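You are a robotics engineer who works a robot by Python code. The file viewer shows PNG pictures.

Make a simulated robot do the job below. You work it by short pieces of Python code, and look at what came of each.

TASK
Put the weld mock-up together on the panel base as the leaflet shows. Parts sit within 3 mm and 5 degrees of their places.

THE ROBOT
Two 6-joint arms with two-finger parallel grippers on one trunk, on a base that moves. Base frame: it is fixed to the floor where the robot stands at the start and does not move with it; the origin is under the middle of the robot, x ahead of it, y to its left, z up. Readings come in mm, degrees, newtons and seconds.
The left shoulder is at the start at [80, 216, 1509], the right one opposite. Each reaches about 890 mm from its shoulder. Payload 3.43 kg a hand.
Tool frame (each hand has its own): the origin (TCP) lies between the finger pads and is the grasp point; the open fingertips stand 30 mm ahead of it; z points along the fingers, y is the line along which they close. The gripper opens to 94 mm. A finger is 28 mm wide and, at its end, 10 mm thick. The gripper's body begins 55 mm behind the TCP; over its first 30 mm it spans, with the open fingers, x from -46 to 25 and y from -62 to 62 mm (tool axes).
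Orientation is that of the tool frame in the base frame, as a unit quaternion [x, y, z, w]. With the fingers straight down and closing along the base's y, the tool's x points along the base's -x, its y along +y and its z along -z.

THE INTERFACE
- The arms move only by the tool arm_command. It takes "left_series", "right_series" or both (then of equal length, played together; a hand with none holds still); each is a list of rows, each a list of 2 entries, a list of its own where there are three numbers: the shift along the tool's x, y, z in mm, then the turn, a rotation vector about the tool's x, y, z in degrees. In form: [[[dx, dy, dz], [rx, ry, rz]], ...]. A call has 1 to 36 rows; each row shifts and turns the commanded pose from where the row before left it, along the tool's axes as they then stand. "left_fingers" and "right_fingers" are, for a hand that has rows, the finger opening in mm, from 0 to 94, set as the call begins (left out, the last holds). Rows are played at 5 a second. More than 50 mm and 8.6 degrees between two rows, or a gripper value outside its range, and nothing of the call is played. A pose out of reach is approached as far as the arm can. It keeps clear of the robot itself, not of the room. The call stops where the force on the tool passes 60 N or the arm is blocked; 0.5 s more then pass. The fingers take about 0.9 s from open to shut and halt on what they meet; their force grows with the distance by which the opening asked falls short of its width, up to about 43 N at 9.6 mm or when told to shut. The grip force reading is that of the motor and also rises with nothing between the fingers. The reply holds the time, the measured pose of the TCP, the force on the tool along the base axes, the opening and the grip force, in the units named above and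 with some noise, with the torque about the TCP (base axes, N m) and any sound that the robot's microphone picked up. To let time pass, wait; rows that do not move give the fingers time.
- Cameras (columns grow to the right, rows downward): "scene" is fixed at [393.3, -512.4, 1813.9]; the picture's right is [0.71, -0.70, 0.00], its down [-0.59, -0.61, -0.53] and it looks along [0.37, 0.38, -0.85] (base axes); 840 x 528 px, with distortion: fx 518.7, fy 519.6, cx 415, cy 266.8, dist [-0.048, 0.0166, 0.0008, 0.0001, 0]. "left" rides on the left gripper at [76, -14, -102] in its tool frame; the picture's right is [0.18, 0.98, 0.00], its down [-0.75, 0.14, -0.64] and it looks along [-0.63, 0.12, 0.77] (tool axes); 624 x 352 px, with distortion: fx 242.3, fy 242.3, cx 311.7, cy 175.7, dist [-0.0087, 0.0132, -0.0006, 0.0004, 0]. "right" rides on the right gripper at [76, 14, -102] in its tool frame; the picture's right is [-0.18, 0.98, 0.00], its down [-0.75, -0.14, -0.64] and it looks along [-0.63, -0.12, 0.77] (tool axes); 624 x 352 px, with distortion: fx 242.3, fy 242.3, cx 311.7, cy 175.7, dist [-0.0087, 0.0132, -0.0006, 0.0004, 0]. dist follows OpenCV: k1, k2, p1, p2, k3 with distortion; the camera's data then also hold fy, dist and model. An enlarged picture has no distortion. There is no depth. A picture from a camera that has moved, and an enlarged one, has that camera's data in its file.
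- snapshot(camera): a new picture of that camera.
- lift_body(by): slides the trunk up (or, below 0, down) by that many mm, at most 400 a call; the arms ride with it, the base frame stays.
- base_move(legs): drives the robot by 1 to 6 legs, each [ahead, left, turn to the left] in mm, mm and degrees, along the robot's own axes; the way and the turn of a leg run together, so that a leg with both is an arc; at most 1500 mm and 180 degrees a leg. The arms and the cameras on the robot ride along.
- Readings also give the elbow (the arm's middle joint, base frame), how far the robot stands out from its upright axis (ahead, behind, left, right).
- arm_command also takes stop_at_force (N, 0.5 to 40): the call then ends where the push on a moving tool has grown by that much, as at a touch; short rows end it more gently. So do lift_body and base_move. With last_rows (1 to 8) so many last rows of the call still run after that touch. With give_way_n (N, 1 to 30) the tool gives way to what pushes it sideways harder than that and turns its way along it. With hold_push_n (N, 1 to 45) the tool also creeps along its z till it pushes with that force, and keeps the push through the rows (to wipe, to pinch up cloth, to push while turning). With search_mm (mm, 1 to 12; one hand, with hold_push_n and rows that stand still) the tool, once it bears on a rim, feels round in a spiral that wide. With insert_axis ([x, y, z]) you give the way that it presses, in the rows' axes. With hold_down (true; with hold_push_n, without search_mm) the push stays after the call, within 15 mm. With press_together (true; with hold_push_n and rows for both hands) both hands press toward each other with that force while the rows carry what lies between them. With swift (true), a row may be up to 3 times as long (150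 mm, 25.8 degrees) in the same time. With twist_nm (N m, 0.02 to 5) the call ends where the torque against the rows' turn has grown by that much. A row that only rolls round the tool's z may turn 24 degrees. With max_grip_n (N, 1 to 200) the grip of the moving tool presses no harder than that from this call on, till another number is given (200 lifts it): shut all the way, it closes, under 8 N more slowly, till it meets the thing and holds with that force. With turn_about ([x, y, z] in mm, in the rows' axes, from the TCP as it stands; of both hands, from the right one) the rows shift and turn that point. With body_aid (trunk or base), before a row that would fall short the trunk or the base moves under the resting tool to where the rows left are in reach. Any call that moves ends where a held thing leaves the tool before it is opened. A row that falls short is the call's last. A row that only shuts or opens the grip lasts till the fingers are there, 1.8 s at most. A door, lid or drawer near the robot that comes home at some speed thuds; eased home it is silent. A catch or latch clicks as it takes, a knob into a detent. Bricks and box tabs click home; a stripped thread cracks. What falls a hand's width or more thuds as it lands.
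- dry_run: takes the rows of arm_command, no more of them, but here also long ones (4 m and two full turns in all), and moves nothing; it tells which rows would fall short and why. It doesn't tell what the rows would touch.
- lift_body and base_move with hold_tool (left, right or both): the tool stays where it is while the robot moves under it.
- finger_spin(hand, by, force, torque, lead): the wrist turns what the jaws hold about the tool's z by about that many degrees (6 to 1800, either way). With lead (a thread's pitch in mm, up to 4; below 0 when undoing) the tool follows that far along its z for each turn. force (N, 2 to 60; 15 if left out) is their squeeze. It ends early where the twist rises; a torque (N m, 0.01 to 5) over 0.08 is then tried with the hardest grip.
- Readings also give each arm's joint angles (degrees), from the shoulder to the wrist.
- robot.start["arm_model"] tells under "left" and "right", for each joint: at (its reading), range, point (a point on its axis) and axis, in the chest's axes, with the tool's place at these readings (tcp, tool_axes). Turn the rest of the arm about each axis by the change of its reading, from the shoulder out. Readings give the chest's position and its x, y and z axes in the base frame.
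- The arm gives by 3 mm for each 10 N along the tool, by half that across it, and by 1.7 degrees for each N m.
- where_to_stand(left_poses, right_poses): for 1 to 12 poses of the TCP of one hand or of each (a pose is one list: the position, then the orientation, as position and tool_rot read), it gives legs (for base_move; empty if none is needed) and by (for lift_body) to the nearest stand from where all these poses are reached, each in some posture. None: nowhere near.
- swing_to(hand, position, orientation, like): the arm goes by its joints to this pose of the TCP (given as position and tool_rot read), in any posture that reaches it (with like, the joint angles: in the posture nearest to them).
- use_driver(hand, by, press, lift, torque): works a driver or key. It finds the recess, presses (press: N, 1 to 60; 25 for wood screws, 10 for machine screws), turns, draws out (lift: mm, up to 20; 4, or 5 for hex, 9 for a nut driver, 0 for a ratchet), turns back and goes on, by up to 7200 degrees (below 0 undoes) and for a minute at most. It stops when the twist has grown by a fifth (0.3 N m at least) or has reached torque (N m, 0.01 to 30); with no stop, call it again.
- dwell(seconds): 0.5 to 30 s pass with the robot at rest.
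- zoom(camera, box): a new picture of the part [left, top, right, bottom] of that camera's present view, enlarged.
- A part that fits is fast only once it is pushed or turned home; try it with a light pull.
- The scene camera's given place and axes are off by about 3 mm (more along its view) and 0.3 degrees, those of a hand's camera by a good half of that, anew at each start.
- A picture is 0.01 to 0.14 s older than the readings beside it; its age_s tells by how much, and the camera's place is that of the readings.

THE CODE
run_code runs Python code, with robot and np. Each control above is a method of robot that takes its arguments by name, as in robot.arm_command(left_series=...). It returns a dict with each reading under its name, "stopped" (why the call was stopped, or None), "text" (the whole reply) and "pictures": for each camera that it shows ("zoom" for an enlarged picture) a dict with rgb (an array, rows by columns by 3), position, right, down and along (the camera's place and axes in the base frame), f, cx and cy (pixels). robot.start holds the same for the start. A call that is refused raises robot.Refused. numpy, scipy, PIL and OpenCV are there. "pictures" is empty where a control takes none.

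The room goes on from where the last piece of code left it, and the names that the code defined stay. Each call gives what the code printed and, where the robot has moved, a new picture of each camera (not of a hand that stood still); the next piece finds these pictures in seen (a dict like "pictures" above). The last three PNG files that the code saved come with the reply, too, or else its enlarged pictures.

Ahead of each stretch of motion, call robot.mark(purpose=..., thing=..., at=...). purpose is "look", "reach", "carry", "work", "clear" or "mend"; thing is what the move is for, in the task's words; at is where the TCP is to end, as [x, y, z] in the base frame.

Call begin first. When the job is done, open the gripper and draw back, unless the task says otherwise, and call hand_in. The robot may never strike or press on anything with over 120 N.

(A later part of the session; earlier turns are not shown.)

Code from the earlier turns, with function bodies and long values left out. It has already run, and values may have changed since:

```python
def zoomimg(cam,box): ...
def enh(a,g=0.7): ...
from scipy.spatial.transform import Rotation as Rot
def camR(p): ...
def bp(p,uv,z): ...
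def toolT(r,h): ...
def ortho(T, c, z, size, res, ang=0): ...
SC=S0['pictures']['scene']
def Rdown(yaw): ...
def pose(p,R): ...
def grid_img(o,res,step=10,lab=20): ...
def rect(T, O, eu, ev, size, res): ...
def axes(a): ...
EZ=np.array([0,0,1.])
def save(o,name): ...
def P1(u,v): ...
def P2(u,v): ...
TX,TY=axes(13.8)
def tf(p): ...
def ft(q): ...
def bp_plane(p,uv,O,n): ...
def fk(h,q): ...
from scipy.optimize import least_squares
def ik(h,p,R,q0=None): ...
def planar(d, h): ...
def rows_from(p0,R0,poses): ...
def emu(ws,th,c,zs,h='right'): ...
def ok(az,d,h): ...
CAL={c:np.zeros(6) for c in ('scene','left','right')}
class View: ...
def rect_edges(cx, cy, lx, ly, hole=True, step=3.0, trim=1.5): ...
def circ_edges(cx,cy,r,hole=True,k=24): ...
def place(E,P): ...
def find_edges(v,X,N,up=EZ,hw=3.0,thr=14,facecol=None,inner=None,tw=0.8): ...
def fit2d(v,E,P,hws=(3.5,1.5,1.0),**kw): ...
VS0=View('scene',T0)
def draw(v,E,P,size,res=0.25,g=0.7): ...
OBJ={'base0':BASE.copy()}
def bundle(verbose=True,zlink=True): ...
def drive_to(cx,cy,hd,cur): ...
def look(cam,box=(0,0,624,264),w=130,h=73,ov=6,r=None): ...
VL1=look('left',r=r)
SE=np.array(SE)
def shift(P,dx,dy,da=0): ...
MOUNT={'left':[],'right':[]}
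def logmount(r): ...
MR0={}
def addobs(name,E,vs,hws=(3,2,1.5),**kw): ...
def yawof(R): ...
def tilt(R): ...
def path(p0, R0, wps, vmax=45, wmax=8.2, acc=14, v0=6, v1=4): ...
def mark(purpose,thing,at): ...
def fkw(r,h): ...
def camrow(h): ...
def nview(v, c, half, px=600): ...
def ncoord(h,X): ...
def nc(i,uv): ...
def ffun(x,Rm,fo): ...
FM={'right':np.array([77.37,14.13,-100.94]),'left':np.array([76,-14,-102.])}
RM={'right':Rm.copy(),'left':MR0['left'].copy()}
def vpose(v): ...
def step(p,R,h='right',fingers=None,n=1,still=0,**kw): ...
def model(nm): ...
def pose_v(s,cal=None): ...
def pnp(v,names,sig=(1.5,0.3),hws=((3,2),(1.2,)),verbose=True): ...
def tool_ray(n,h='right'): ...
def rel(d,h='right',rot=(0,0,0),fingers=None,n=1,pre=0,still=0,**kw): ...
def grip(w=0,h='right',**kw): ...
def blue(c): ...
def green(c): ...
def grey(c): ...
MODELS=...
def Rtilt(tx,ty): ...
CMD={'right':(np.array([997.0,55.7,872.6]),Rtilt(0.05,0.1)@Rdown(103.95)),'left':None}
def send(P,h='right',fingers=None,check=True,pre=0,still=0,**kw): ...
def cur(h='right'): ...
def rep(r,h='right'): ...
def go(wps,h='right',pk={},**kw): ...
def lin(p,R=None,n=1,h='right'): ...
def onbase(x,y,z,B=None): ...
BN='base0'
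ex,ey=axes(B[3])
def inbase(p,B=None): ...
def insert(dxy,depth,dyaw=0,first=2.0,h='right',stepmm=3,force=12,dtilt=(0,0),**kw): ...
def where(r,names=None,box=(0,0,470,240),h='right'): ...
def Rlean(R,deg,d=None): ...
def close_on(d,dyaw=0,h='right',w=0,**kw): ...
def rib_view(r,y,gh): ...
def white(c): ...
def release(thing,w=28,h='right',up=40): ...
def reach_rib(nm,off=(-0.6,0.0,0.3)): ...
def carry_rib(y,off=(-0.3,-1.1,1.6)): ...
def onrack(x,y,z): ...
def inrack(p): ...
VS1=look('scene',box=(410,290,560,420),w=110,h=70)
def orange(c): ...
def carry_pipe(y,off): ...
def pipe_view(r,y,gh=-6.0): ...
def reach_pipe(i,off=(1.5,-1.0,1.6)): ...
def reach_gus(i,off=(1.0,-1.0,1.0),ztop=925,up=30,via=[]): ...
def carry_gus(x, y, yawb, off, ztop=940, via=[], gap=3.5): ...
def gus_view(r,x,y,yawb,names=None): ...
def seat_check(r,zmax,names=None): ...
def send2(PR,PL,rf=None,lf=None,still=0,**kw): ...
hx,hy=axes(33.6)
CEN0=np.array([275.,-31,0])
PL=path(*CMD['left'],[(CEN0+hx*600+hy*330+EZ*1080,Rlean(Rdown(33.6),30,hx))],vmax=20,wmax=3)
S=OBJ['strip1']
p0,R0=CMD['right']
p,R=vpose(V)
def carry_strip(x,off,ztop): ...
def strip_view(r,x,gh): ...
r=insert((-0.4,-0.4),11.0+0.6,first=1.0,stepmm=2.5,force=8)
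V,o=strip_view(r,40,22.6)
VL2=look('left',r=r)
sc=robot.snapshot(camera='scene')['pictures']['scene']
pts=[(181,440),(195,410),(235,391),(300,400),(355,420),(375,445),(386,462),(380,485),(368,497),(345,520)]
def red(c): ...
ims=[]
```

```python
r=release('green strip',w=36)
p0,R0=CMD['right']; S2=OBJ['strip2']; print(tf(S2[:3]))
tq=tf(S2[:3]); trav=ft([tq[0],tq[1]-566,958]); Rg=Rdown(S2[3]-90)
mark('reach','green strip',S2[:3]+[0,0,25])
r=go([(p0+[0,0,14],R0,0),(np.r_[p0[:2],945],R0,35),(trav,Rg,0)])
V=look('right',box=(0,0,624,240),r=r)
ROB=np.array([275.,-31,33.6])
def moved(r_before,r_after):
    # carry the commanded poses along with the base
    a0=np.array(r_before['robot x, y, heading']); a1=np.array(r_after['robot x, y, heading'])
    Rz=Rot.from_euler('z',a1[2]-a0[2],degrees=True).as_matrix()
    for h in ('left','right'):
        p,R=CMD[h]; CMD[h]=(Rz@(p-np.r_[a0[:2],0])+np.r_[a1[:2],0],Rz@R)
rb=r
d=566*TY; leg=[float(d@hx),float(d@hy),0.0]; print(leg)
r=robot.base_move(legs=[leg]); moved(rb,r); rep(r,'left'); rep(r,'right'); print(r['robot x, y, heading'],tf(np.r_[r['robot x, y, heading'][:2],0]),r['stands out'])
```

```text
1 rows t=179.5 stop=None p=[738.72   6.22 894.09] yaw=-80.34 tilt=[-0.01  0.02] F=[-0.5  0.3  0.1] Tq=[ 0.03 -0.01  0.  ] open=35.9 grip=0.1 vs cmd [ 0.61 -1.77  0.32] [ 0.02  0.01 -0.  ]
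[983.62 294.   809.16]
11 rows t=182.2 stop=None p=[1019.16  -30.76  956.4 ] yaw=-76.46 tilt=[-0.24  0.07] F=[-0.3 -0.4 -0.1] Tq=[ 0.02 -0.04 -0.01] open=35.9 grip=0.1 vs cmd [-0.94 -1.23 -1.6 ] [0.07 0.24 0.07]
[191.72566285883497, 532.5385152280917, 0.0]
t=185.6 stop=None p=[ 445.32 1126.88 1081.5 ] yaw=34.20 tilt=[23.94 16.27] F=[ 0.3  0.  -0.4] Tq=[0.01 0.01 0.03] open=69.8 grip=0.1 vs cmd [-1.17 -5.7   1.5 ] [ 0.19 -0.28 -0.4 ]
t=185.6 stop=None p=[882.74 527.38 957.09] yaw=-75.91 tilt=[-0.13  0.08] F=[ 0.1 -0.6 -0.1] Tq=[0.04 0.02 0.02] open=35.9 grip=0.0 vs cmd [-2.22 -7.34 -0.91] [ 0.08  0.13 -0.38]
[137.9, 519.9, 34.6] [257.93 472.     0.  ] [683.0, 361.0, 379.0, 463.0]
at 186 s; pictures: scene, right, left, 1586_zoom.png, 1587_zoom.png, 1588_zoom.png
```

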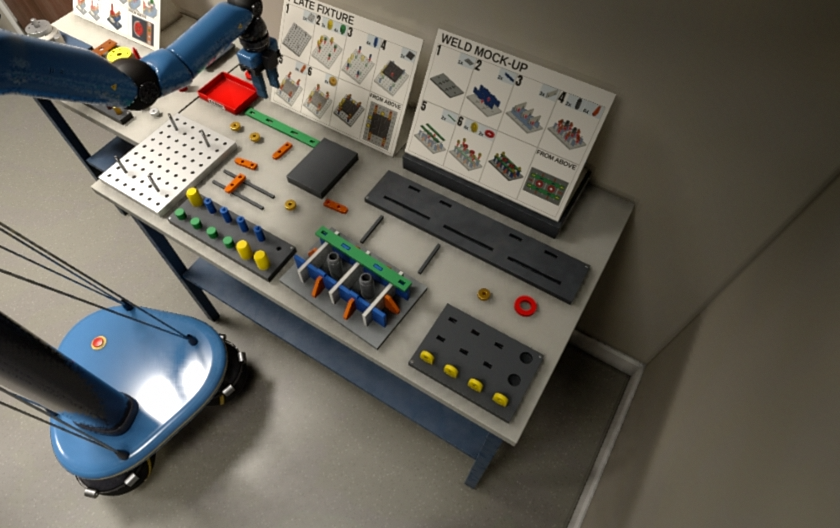

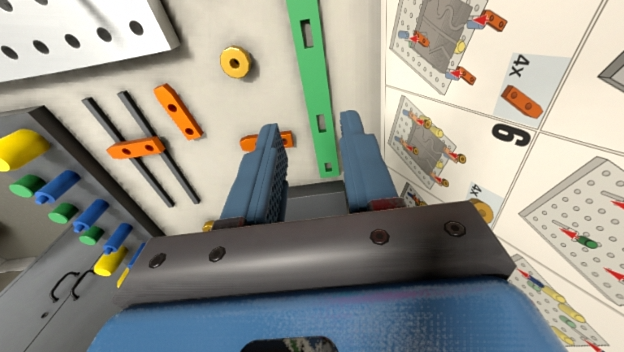

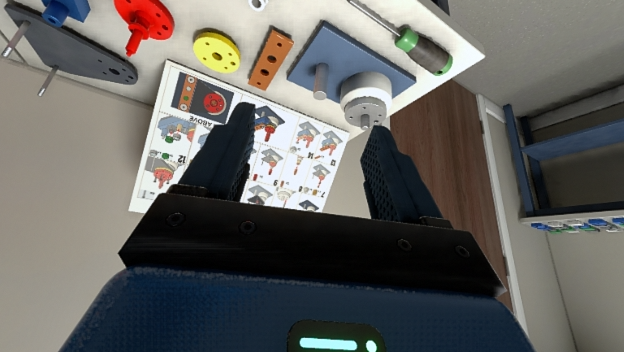

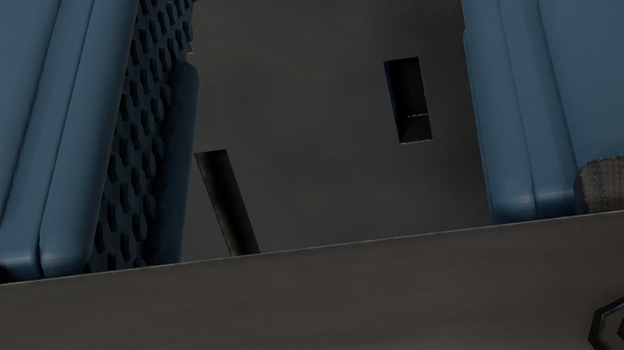

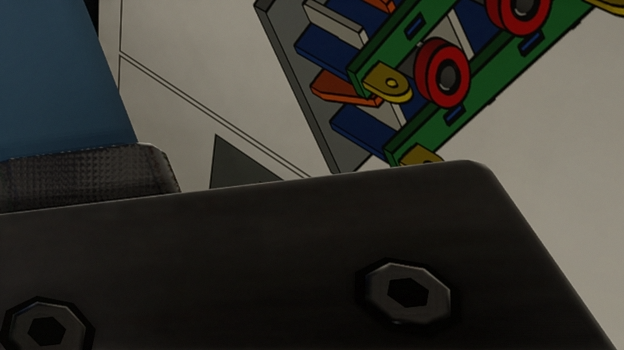

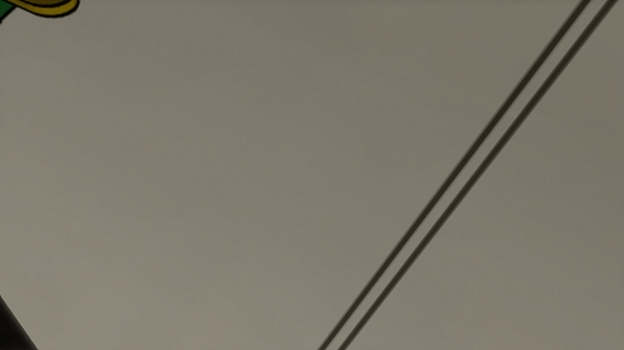

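```python
def chest(r): 
    a=r['chest axes'][0]; return np.array(r['chest position']),np.degrees(np.arctan2(a[1],a[0]))
print(chest(rb),chest(r),r['chest axes'])
def moved(r0,r1,C0):
    (c0,a0),(c1,a1)=chest(r0),chest(r1); Rz=Rot.from_euler('z',a1-a0,degrees=True).as_matrix()
    for h in ('left','right'):
        p,R=C0[h]; q=Rz@(p-c0)+c1; q[2]=p[2]; CMD[h]=(q,Rz@R)
C0={'right':(trav,Rg),'left':PL[-1]}; moved(rb,r,C0)
for h in ('left','right'): print(cur(h)[0]-CMD[h][0],yawof(cur(h)[1])-yawof(CMD[h][1]))
VR5=look('right',box=(130,0,520,240),r=r)
E,kw=model('strip')
for z in (809,811,813):
    o=fit2d(VR5,E,np.r_[S2[:2],z,S2[3]],hws=(3,2,1.2),**kw); print(o['P'],o['n'],round(o['bias'],2),round(o['mad'],3))
    o=fit2d(VS0,E,np.r_[S2[:2],z,S2[3]],hws=(3,2,1.2),**kw); print('  scene',o['P'],o['n'],round(o['bias'],2),round(o['mad'],3))
ZW=zoomimg('scene',[40,270,300,520]); save(enh(ZW['rgb'],0.5),'a.png')
save(enh(zoomimg('scene',[275,215,440,350])['rgb'],0.5),'b.png')
VSA=look('scene',box=(275,215,440,350),w=110,h=70); VSA.dv=VS0.dv
E,kw=model('base'); o=fit2d(VSA,E,OBJ[BN],hws=(2,1.2),**kw); print('panel now',o['P']-OBJ[BN],o['n'],o['mad'])
E,kw=model('strip'); o=fit2d(VSA,E,np.r_[onbase(40,0,58),OBJ[BN][3]],hws=(2,1.2),**kw); print('strip 1',inbase(o['P'][:3]),o['P'][3]-OBJ[BN][3],o['n'],o['mad'])
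```

```text
(array([ 276.6,  -30.6, 1429.3]), np.float64(33.605848813186405)) (array([ 140.2,  516.9, 1430.1]), np.float64(34.33206359261246)) [[0.8258, 0.564, -0.0001], [-0.564, 0.8258, 0.0014], [0.0009, -0.0011, 1.0]]
[-2.7  -0.47  1.5 ] -0.12711527442569803
[-0.89 -0.02 -0.91] -0.10469104868214174
[884.97 520.76 809.    13.41] 111 0.07 0.065
  scene [885.23 520.27 809.    13.49] 144 0.03 0.042
[884.7  522.32 811.    13.41] 108 0.11 0.065
  scene [884.24 518.23 811.    13.49] 144 0.03 0.056
[885.02 521.52 813.    13.42] 97 0.17 0.086
  scene [883.24 516.26 813.    13.49] 137 0.04 0.059
panel now [-0.15 -0.11  0.   -0.02] 175 0.04272268801754665
strip 1 [39.76 -0.32 58.  ] -0.06492746551748141 144 0.0346274811557294
at 186 s; pictures: a.png, b.png
```

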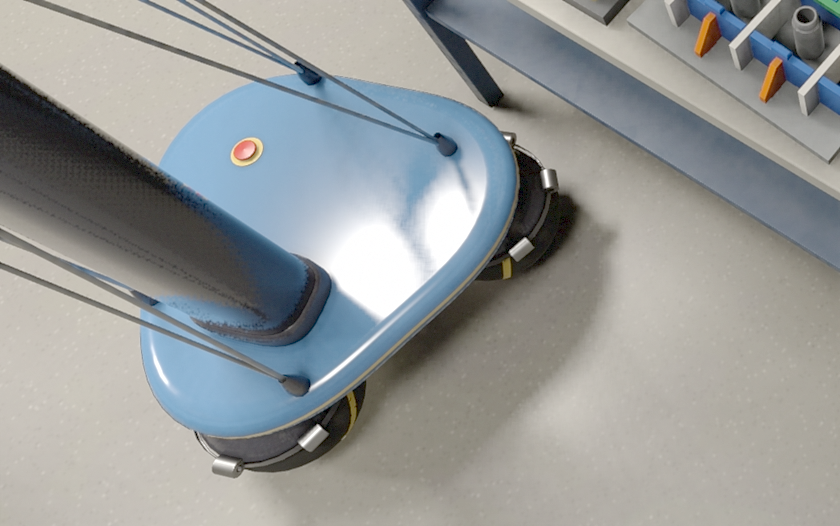

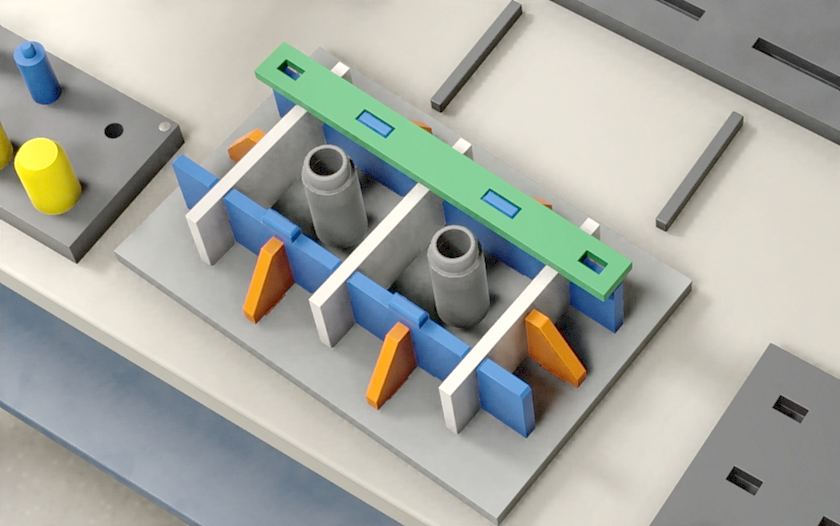

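```python
c,a=chest(r); ux,uy=axes(a)
for zz in (40,80,120,160):
    q=bp(ZW,[(549,180),(559,195),(521,248),(508,135),(505,280),(228,468),(314,438),(365,400),(270,471)],zz)-c
    print(zz,np.round(np.c_[q@ux,q@uy]).astype(int).tolist(),np.round(np.hypot(q[:,0],q[:,1])))
print('leg',tf(bp(ZW,(493,107),0)),tf(c))
r=robot.lift_body(by=-62)
for h in ('left','right'): CMD[h]=(CMD[h][0]-EZ*62,CMD[h][1])
rep(r)
V=look('right',box=(130,0,520,240),r=r); OBJ['strip2'][2]=809.3; pnp(V,['strip2'],sig=(2,0.15)); p,R=vpose(V)
print('true-cmd',p-CMD['right'][0],'strip-TCP',tf(OBJ['strip2'][:3]-p),'yaw',round(OBJ['strip2'][3]-90-yawof(R),2))
save(draw(V,SE,OBJ['strip2'],(270,110),0.2,0.6),'a.png')
```

```text
40 [[208, -232], [185, -259], [82, -231], [275, -127], [24, -225], [-334, 78], [-268, -30], [-200, -82], [-325, 13]] [311. 318. 245. 303. 227. 343. 270. 217. 325.]
80 [[195, -249], [172, -276], [71, -248], [261, -146], [15, -243], [-335, 54], [-270, -52], [-204, -103], [-326, -10]] [316. 325. 258. 299. 243. 339. 275. 229. 326.]
120 [[182, -266], [160, -292], [61, -265], [246, -166], [6, -260], [-336, 30], [-273, -74], [-208, -124], [-327, -32]] [322. 333. 272. 297. 260. 337. 283. 242. 329.]
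160 [[169, -283], [147, -309], [51, -282], [232, -185], [-3, -277], [-336, 6], [-275, -95], [-212, -144], [-328, -55]] [330. 342. 287. 297. 277. 336. 291. 256. 333.]
leg [596.54 533.82   0.  ] [ 259.45  468.54 1430.1 ]
t=186.9 stop=None p=[882.42 528.47 895.69] yaw=-75.80 tilt=[-0.06 -0.06] F=[-0.9 -0.1 -0.1] Tq=[0.   0.01 0.02] open=35.9 grip=0.0 vs cmd [-1.21  1.07 -0.31] [-0.06  0.06  0.  ]
pnp [('strip2', 112, 0.043)] dv [-0.64 -0.   -0.63 -0.02  0.04 -0.04] sd [0.46 0.42 0.2  0.09 0.11 0.09]
   TCP [881.89 528.33 896.02] yaw -75.87 [-0.07 -0.01]
true-cmd [-1.74  0.94  0.02] strip-TCP [  1.15  -8.72 -86.72] yaw -0.66
at 187 s; pictures: scene, right, left, a.png
```

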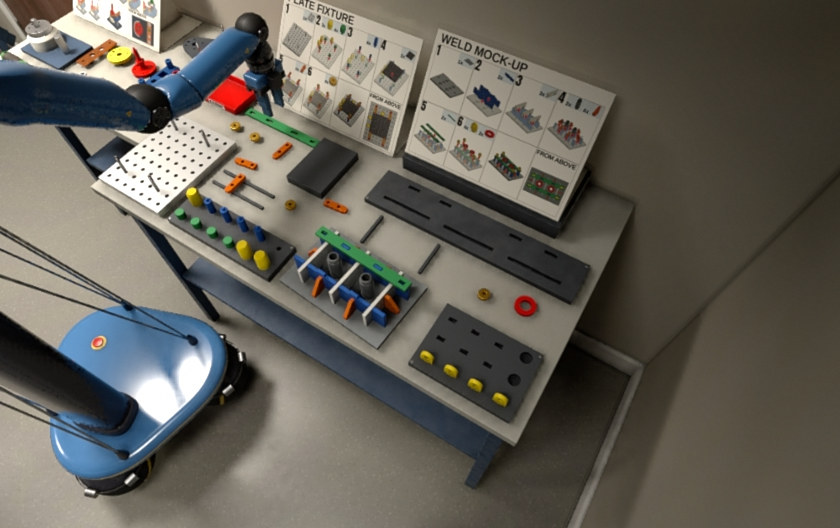

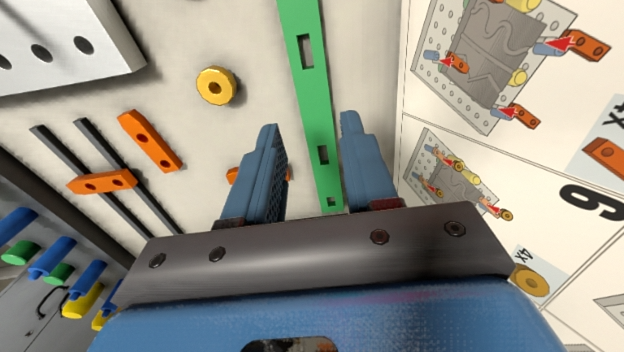

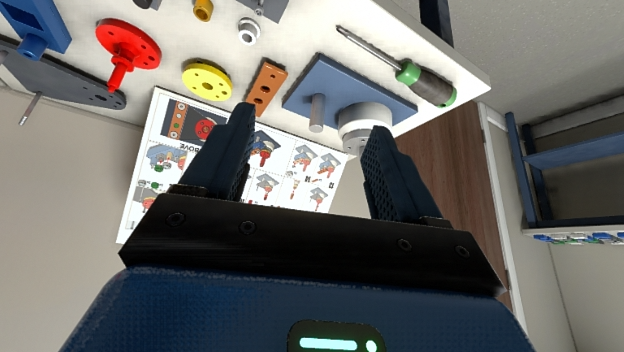

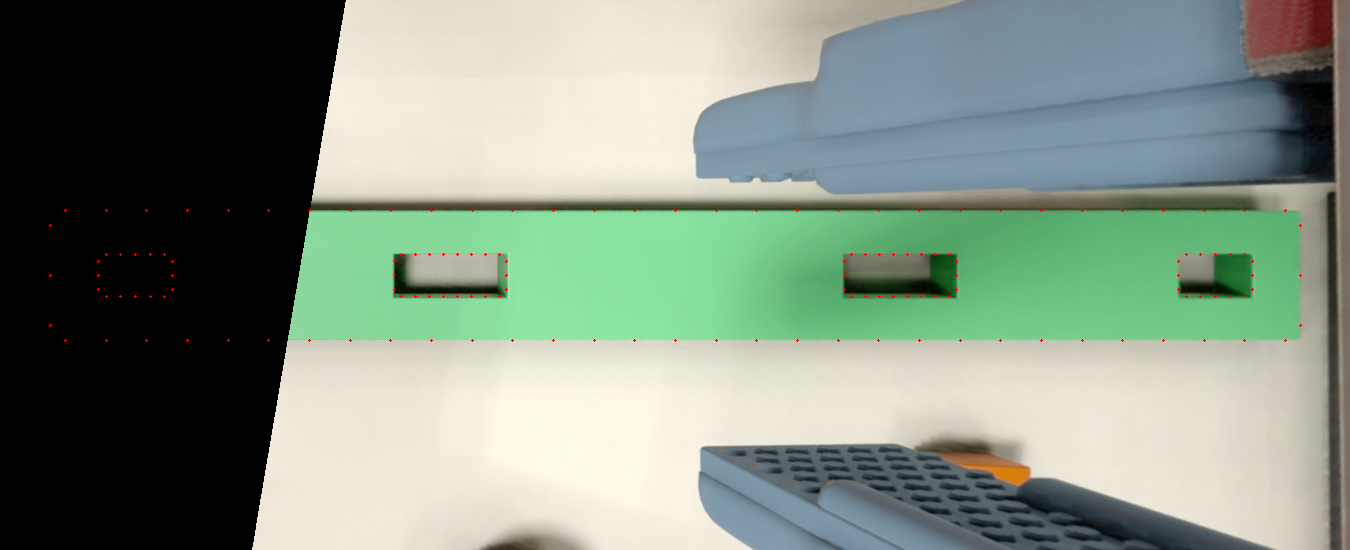

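```python
p0,R0=CMD['right']; g=p0+TX*1.1+TY*-8.6+EZ*-61.8; Rg=Rot.from_euler('z',-0.62,degrees=True).as_matrix()@R0
r=go([(np.r_[g[:2],g[2]+25],Rg,15),(g,Rg,0)],still=1,pk=dict(vmax=30,acc=10,v1=3))
V=look('right',box=(130,0,520,240),r=r); pnp(V,['strip2'],sig=(2,0.15)); p,R=vpose(V)
print('true-cmd',p-CMD['right'][0],'strip-TCP',tf(OBJ['strip2'][:3]-p),'yaw',round(OBJ['strip2'][3]-90-yawof(R),2))
save(draw(V,SE,OBJ['strip2'],(200,80),0.2,0.6),'a.png')
```

```text
6 rows t=188.4 stop=None p=[885.47 519.96 833.62] yaw=-76.28 tilt=[-0.15  0.02] F=[-0.3  0.1 -0.3] Tq=[0.   0.01 0.  ] open=35.9 grip=0.1 vs cmd [-1.28  0.65 -0.58] [0.02 0.15 0.14]
pnp [('strip2', 78, 0.034)] dv [-0.46  1.03  0.57 -0.05  0.02  0.02] sd [0.33 0.35 0.21 0.12 0.11 0.1 ]
   TCP [884.99 520.11 833.81] yaw -76.36 [-0.24  0.02]
true-cmd [-1.76  0.8  -0.39] strip-TCP [  0.11   0.   -24.51] yaw -0.17
at 188 s; pictures: scene, right, a.png
```

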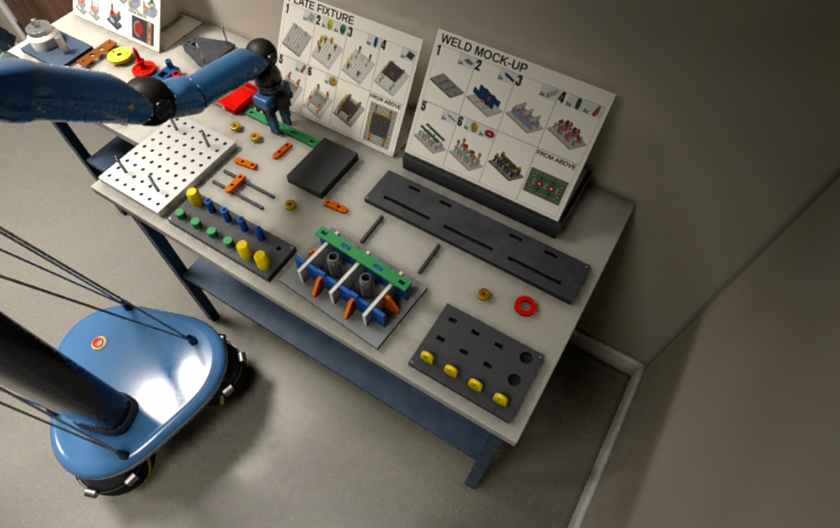

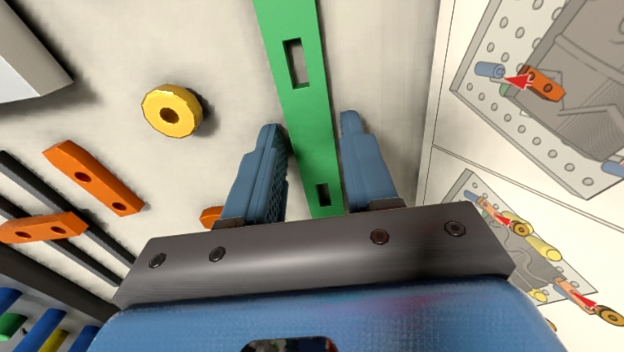

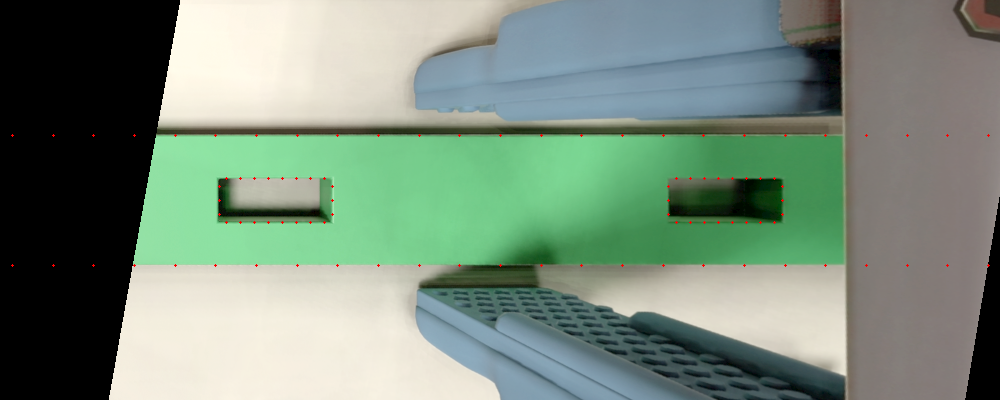

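```python
r=close_on(EZ*-0.8,dyaw=-0.1)
assert 23.5<r['right_opening']<27
p0,R0=CMD['right']
mark('carry','green strip',onbase(-40,0,80))
r=go([(p0+[0,0,30],R0,0),(p0+[0,0,70],R0,30),(p0+[0,0,114]-TX*45,R0,0)],pk=dict(vmax=36))
V=look('right',box=(130,0,520,240),r=r); p,R=vpose(V)
E,kw=model('strip'); o=fit2d(V,E,np.r_[p+R[:,2]*23.7,yawof(R)+90],hws=(2.5,1.5,1),**kw); print('strip in hand',R.T@(o['P'][:3]-p),o['P'][3]-90-yawof(R),o['n'],o['bias'],o['mad'])
assert o['n']>40 and 23.5<r['right_opening']<27
c,a=chest(r); tgt=ft([251,358,0]); leg=drive_to(tgt[0],tgt[1],13.8-27,(c[0],c[1],a)); print(leg)
rb=r; C0=dict(CMD)
mark('reach','red ring',[955,760,836])
r=robot.base_move(legs=[leg]); moved(rb,r,C0); rep(r,'left'); rep(r,'right'); print(tf(chest(r)[0]),chest(r)[1]-13.8)
save(draw(V,SE,o['P'],(200,80),0.3,0.6),'a.png')
```

```text
6 rows t=189.7 stop=None p=[884.5  521.58 831.41] yaw=-76.30 tilt=[-0.2   0.03] F=[0.5 0.6 0.3] Tq=[ 0.    0.   -0.04] open=24.9 grip=42.8 vs cmd [-2.25  2.27 -1.99] [0.03 0.2  0.22]
6 rows t=191.4 stop=None p=[842.44 509.18 946.41] yaw=-76.26 tilt=[-0.21  0.03] F=[ 0.7  0.1 -0.3] Tq=[-0.02 -0.02  0.02] open=24.9 grip=43.0 vs cmd [-0.61  0.6  -0.99] [0.03 0.21 0.27]
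strip in hand [-1.48 -0.14 23.7 ] 0.014893694082189768 64 0.09727007096037807 0.05359570757696813
[-1.241983535198314, -115.84509137587446, -47.54002643689235]
t=194.2 stop=None p=[ 816.49  587.34 1018.31] yaw=-13.98 tilt=[27.96 -7.07] F=[ 0.3 -0.5 -0.6] Tq=[0.02 0.02 0.02] open=69.8 grip=0.2 vs cmd [-1.4   2.01  0.31] [-0.18 -0.19 -0.04]
t=194.2 stop=None p=[ 618.32 -121.91  947.53] yaw=-124.50 tilt=[-0.1   0.06] F=[-0.7  0.1  0.3] Tq=[-0.02  0.   -0.02] open=24.9 grip=42.9 vs cmd [-0.82 -0.54  0.13] [0.06 0.1  0.28]
[ 251.09  361.13 1368.9 ] -27.72229130383614
at 194 s; pictures: scene, right, left, a.png
```

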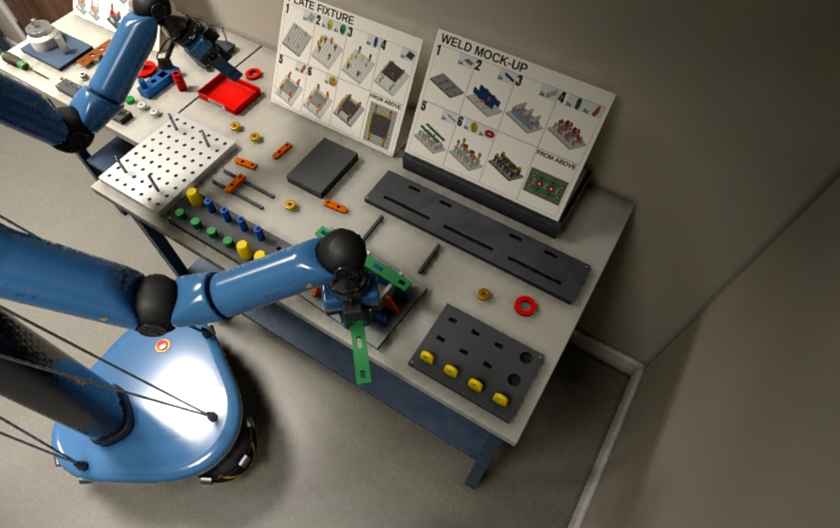

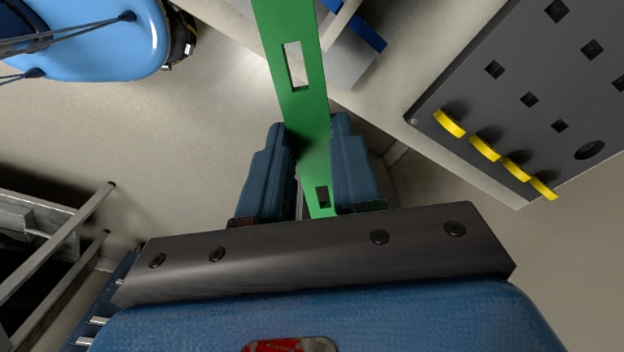

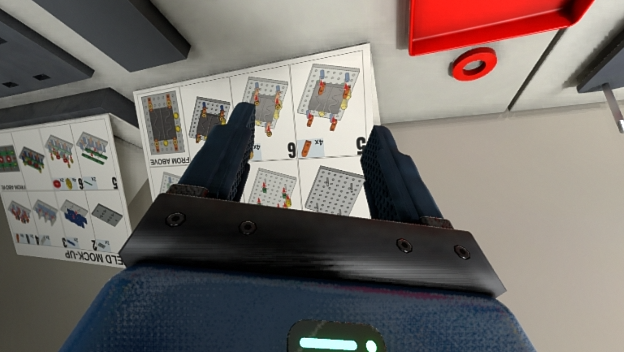

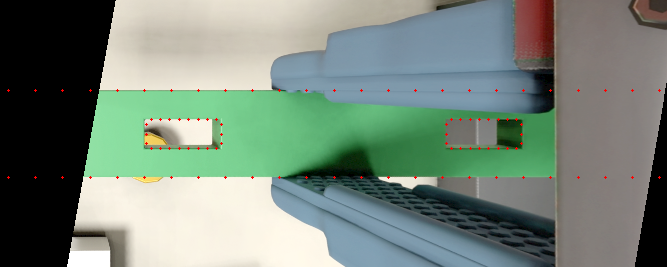

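```python
VL3=look('left',r=r); VL3.dv=np.zeros(6)
ims=[];CEN=[]
for v,w in ((VL1,93.9),(VL3,69.8)):
    row=[]
    for s in (-1,1):
        c=ncoord('left',[0,s*w/2,27]); CEN.append(c)
        o=enh(nview(v,c,0.125),0.45).copy(); row.append(o)
    ims.append(np.hstack(row))
save(np.vstack(ims),'a.png')
VS2=look('scene',box=(190,55,300,125),w=110,h=70); VS2.dv=VS0.dv
ims=[]
for v in (VS2,VL3):
    ims.append(grid_img(enh(v.rect([961.6,762.4,812],-TY,TX,(140,160),0.2)),0.2))
save(np.hstack(ims),'b.png')
Ml=np.mean(MOUNT['left'],0); print(np.array(MOUNT['left']),Ml,CAL['left'])
```

```text
[[  76.89  -14.1  -102.65    0.      0.      0.  ]
 [  76.53  -12.89 -103.6     0.06    0.1     0.02]
 [  75.7   -13.44 -101.5    -0.01   -0.01    0.04]
 [  75.75  -13.53 -101.4    -0.01   -0.01    0.04]
 [  75.61  -13.5  -101.4    -0.01   -0.01    0.04]
 [  75.67  -13.58 -101.4    -0.02   -0.01    0.04]
 [  76.17  -12.89 -102.5     0.04    0.19    0.03]
 [  75.5   -15.14 -102.2     0.08    0.09   -0.01]
 [  75.42  -15.19 -102.3     0.07    0.1    -0.01]
 [  75.36  -15.11 -102.3     0.08    0.1    -0.01]] [  75.86  -13.94 -102.13    0.03    0.05    0.02] [-0.03  0.48 -3.08  0.13 -0.04  0.07]
at 194 s; pictures: a.png, b.png
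```

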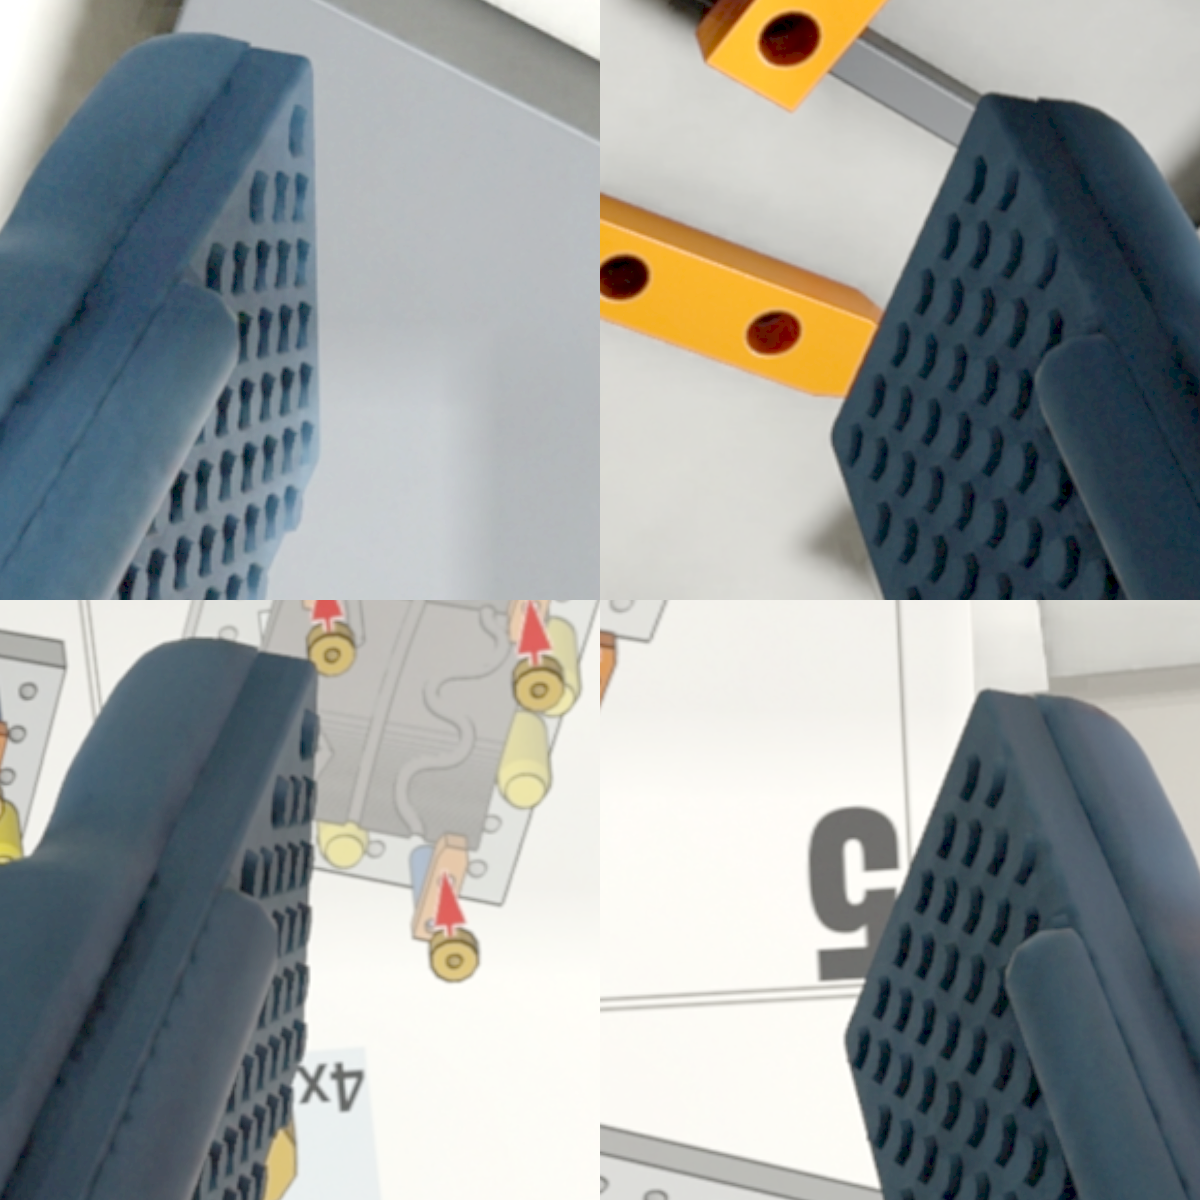

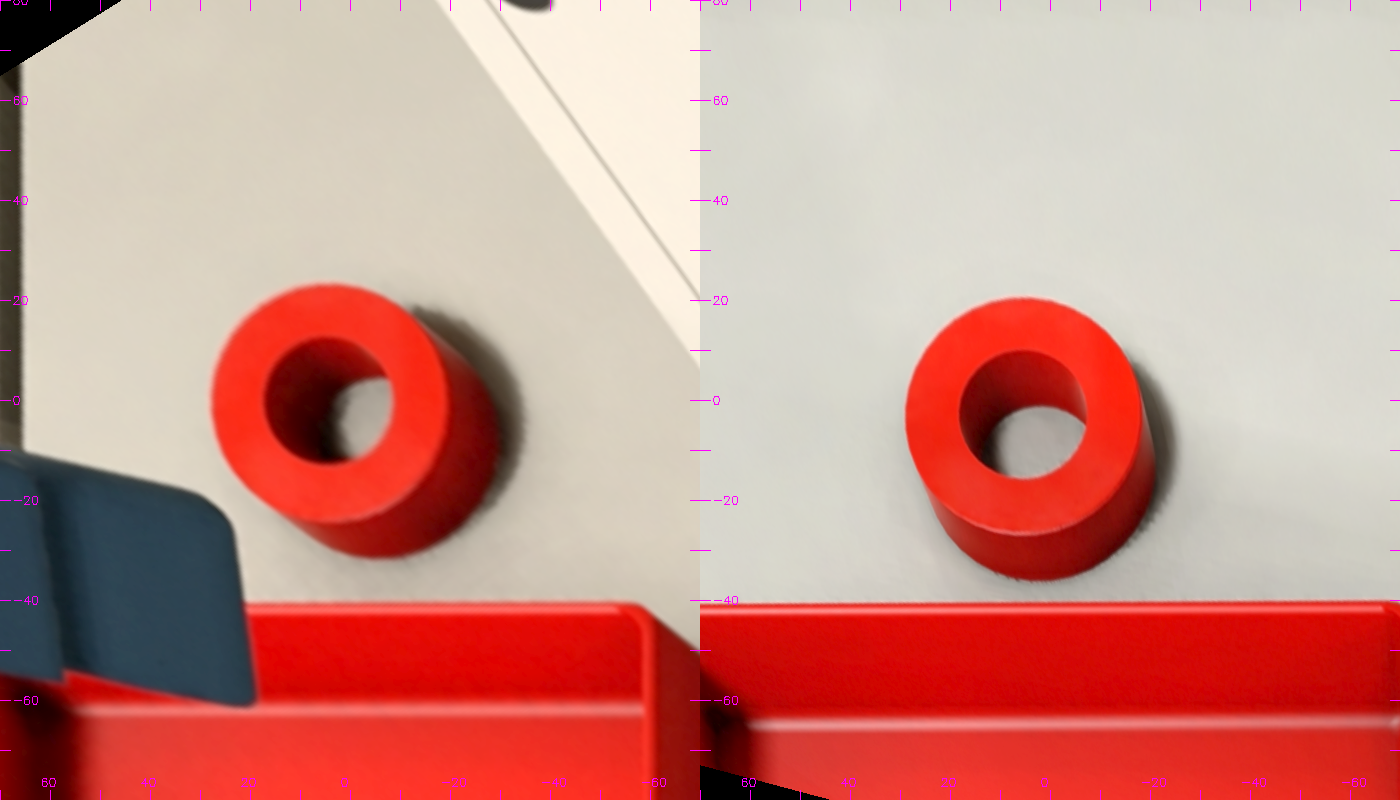

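```python
fol=[(0,-1,93.9,0,(311,56)),(0,-1,93.9,1,(321,462)),(1,1,93.9,0,(384,92)),(1,1,93.9,1,(230,435)),(2,-1,69.8,0,(317,59)),(3,1,69.8,0,(383,88)),(3,1,69.8,1,(243,441))]
Rml=Rot.from_rotvec(CAL['left'][3:],degrees=True).as_matrix()@Rot.from_rotvec(Ml[3:],degrees=True).as_matrix()@MR0['left']
s=least_squares(lambda x:np.r_[ffun(x,Rml,fol),(x[3]-14.06)*30,(x[4]-0.95)*10],[76,-14,-102,14,1]); print(s.x,s.fun)
print('given+cal',Ml[:3]+MR0['left'].T@CAL['left'][:3])
FM['left']=s.x[:3].copy(); RM['left']=Rml
RING2=ft([1115.0,515.3,812.0]); RING1=ft(tf([931,-306,812])+[3.4,1.5,0])
RGE=np.array(circ_edges(0,0,12.8,k=24)+circ_edges(0,0,23.6,hole=False,k=36))
MODELS['ring']=(RGE,dict(facecol=red,thr=6,inner=2.0)); OBJ['ring2']=np.r_[RING2,0]; OBJ['ring1']=np.r_[RING1,0]
for v,nm in ((VS2,'ring2'),(VL3,'ring2'),(VS1,'ring1')):
    o=fit2d(v,RGE,OBJ[nm],hws=(3.5,2,1.2),facecol=red,thr=6,inner=3); print(nm,tf(o['P'][:3]),o['n'],o['bias'],o['mad'])
    if v.cam=='scene': OBJ[nm]=o['P'].copy(); OBJ[nm][3]=0
LEAN=38; RL=Rlean(Rdown(13.8),LEAN)
def ring_tcp(top,R,low=8.7):
    # TCP such that the fingers' lowest corner lies 'low' mm under the ring's top, at its middle
    return np.array(top)-EZ*low-R@np.array([14,0,30.])
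g=ring_tcp(OBJ['ring2'][:3],RL); print(g,tf(g))
hv=g+EZ*22-TX*3
mark('reach','red ring',g)
P=path(*CMD['left'],[(hv+EZ*55-TX*15,RL,35),(hv,RL,0)],vmax=40)
print(robot.dry_run(left_series=rows_from(*CMD['left'],P+[(g-EZ*3+TX*3,RL)]))['text'])
r=send(P,'left',still=1,fingers=64)
VL4=look('left',r=r); VL4.dv=np.zeros(6)
o=fit2d(VL4,RGE,OBJ['ring2'],hws=(3.5,2,1.2),facecol=red,thr=6,inner=3); print(tf(o['P'][:3]),o['n'],o['bias'],o['mad'])
p,R=vpose(VL4); print('to go',tf(ring_tcp(o['P'][:3],R)-p),Rot.from_matrix(RL@R.T).as_rotvec(degrees=True),r['left_joint angles'])
save(draw(VL4,RGE,np.r_[o['P'][:3],13.8],(120,120),0.15),'a.png')
```

```text
[  77.66  -14.8  -104.55   13.96    1.27] [ 1.15  0.59 -0.94 -0.19  1.38 -3.01 -1.6   3.09  0.31  1.18 -0.79 -1.92  0.2   0.53 -3.    3.16]
given+cal [  77.43  -14.26 -104.8 ]
ring2 [1115.32  515.28  812.  ] 60 -0.006256951212997281 0.13075440037697353
ring2 [1112.66  516.46  812.  ] 60 -0.03923491746837962 0.12454663886154474
ring1 [ 834.5  -516.86  812.  ] 60 -0.07916086592370244 0.10448896226503812
[952.99 764.67 835.56] [1107.88  515.28  835.56]
every row is in reach
11 rows t=196.6 stop=None p=[950.8  765.77 858.24] yaw=13.70 tilt=[34.44  8.18] F=[ 0.5 -0.3 -0.8] Tq=[0.   0.   0.01] open=64.1 grip=0.1 vs cmd [0.73 1.81 0.68] [-0.22 -0.22 -0.1 ]
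[1112.27  515.49  812.  ] 57 0.7110598199600282 0.3293115646371014
to go [ -1.07  -1.43 -22.65] [0.25 0.3  0.06] [28.1, 37.1, 0.0, 44.7, 0.8, -43.6, -0.9]
at 197 s; pictures: scene, left, a.png
```

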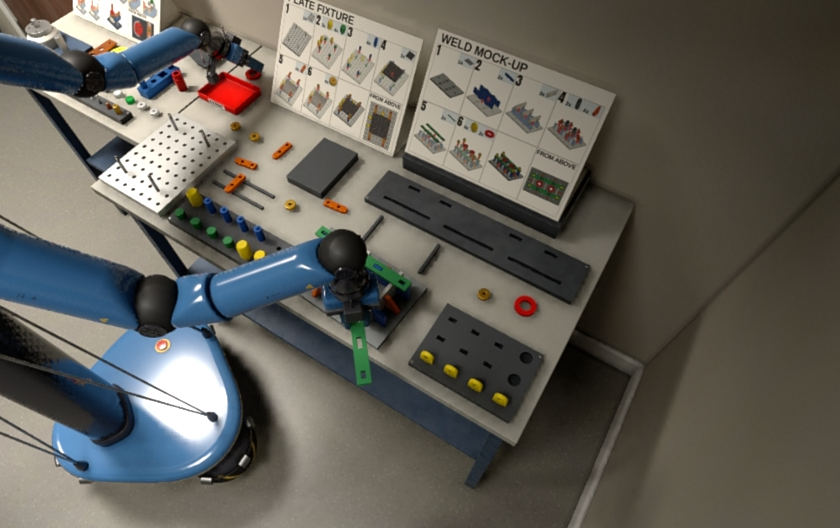

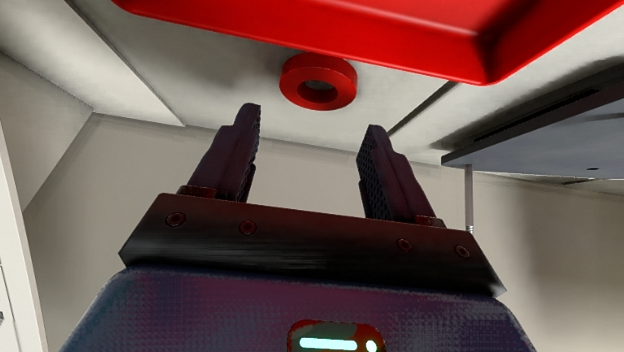

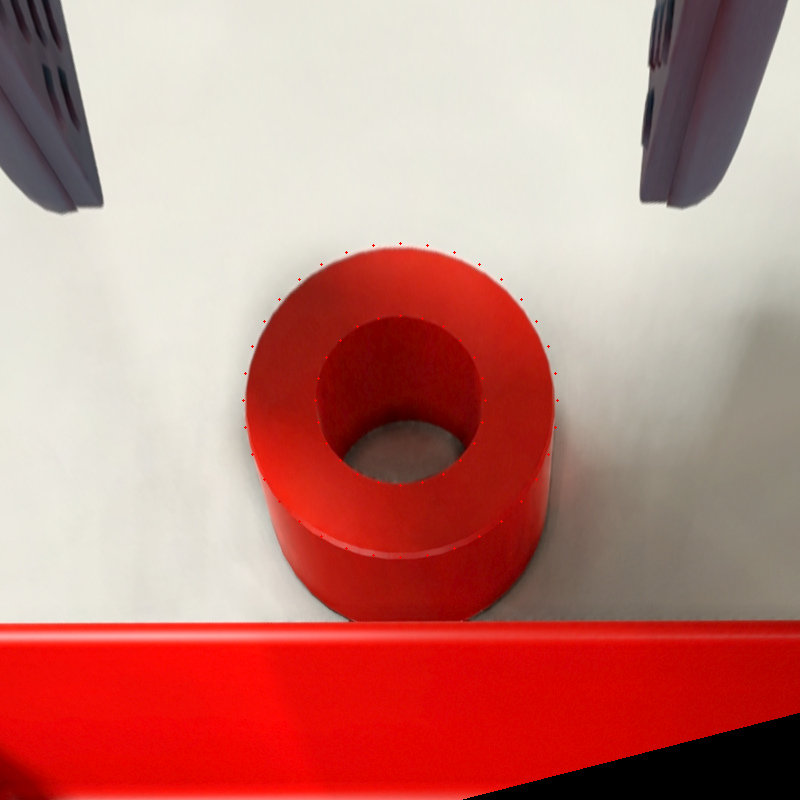

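```python
def circfit(v,c,rad,hole,hw=2.0,**kw):
    E=np.array(circ_edges(0,0,rad,hole=hole,k=48)); X,N=place(E,np.r_[c,0]); off=find_edges(v,X,N,hw=hw,**kw); m=~np.isnan(off); Y=(X+off[:,None]*N)[m]
    s=least_squares(lambda x:np.hypot(Y[:,0]-x[0],Y[:,1]-x[1])-x[2],[c[0],c[1],rad],loss='cauchy',f_scale=0.1); return s.x,int(m.sum()),round(float(np.median(np.abs(s.fun))),3)
for v,nm in ((VS2,'ring2'),(VS1,'ring1'),(VS0,'ring1')):
    print(nm,circfit(v,OBJ[nm][:3],12.8,True,facecol=red,thr=6,inner=2.5),circfit(v,OBJ[nm][:3],23.6,False,facecol=red,thr=6,inner=2.5))
print('left',circfit(VL4,o['P'][:3],12.5,True,facecol=red,thr=6,inner=1.5),circfit(VL4,o['P'][:3],23.2,False,facecol=red,thr=6,inner=1.5))
MODELS['ring']=(RGE,dict(facecol=red,thr=8,inner=1.5))
pnp(VL4,['ring2'],sig=(2.5,0.15),hws=((4,3),(2,),(1.2,)))
p,R=vpose(VL4); print('to go',tf(ring_tcp(OBJ['ring2'][:3],R)-p),'true-cmd',p-CMD['left'][0],r['left_position'])
save(np.hstack([draw(VL4,RGE,np.r_[OBJ['ring2'][:3],13.8],(70,90),0.12),draw(VL4,RGE,np.r_[OBJ['ring2'][:2],802.2,13.8],(70,90),0.12)]),'a.png')
```

```text
ring2 (array([960.43, 766.74,  12.78]), 48, 0.045) (array([960.14, 766.39,  23.63]), 48, 0.069)
ring1 (array([ 933.88, -302.92,   12.8 ]), 48, 0.028) (array([ 933.58, -302.9 ,   23.87]), 48, 0.059)
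ring1 (array([ 933.77, -302.84,   12.78]), 48, 0.04) (array([ 933.45, -302.89,   23.86]), 48, 0.048)
left (array([957.25, 766.11,  12.52]), 48, 0.017) (array([956.81, 765.95,  23.13]), 45, 0.04)
pnp [('ring2', 57, 0.045)] dv [-0.79  1.35 -0.8   0.15  0.03  0.01] sd [0.39 0.39 0.29 0.11 0.15 0.1 ]
   TCP [950.36 765.21 860.09] yaw 13.73 [34.62  8.21]
to go [  2.21  -0.96 -24.58] true-cmd [0.29 1.25 2.53] [951.1, 765.6, 858.3]
at 197 s; pictures: a.png
```

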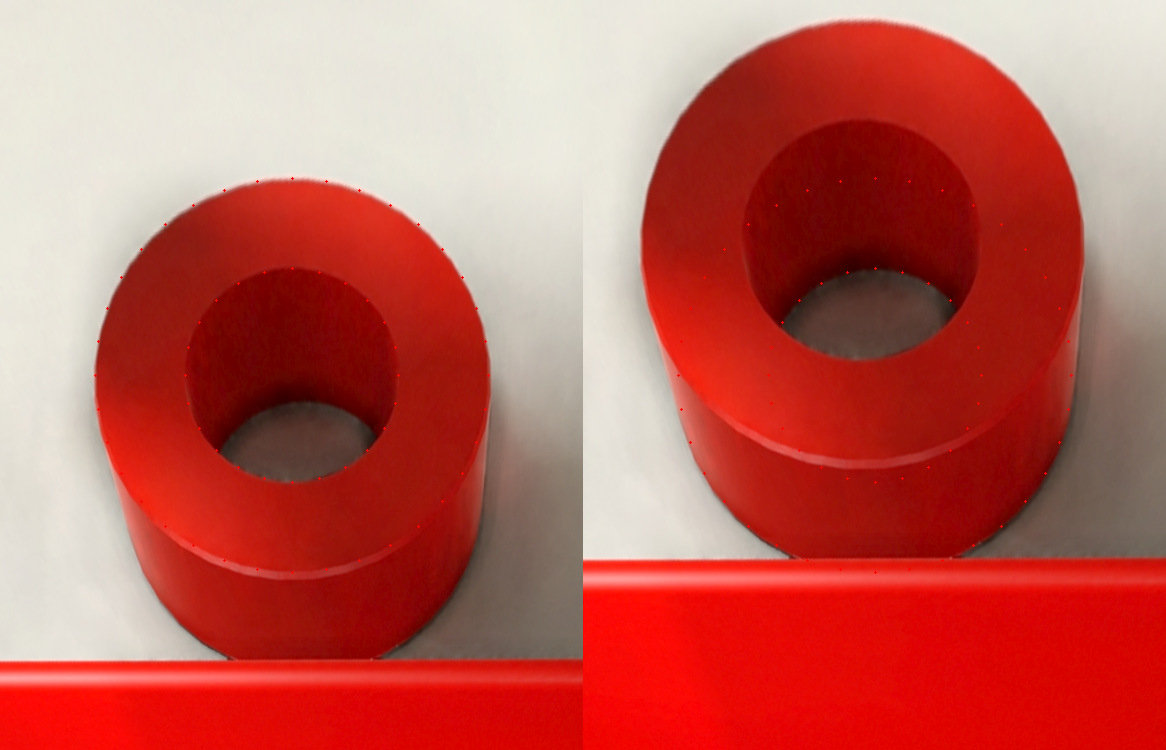

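```python
p0,R0=CMD['left']; g=p0+TX*2.2+TY*-0.9+EZ*-24.1
r=send(lin(g,n=5,h='left'),'left',still=1,stop_at_force=5)
r=send([],'left',fingers=0,still=1,check=False)
VL5=look('left',box=(150,0,480,200),r=r); VL5.dv=VL4.dv.copy()
save(enh(nview(VL5,ncoord('left',[14,0,25]),0.33,900),0.5),'a.png')
```

```text
6 rows t=198.2 stop=None p=[952.46 763.82 832.91] yaw=13.68 tilt=[34.44  8.14] F=[-0.1  0.5 -0.3] Tq=[-0.03 -0.04  0.  ] open=64.1 grip=0.1 vs cmd [ 0.04  0.21 -0.55] [-0.25 -0.21 -0.12]
1 rows t=199.5 stop=None p=[952.77 764.08 833.38] yaw=13.62 tilt=[34.49  8.15] F=[-0.3  0.   1.4] Tq=[0.   0.01 0.01] open=46.6 grip=43.1 vs cmd [ 0.34  0.47 -0.08] [-0.21 -0.27 -0.18]
at 200 s; pictures: scene, left, a.png
```

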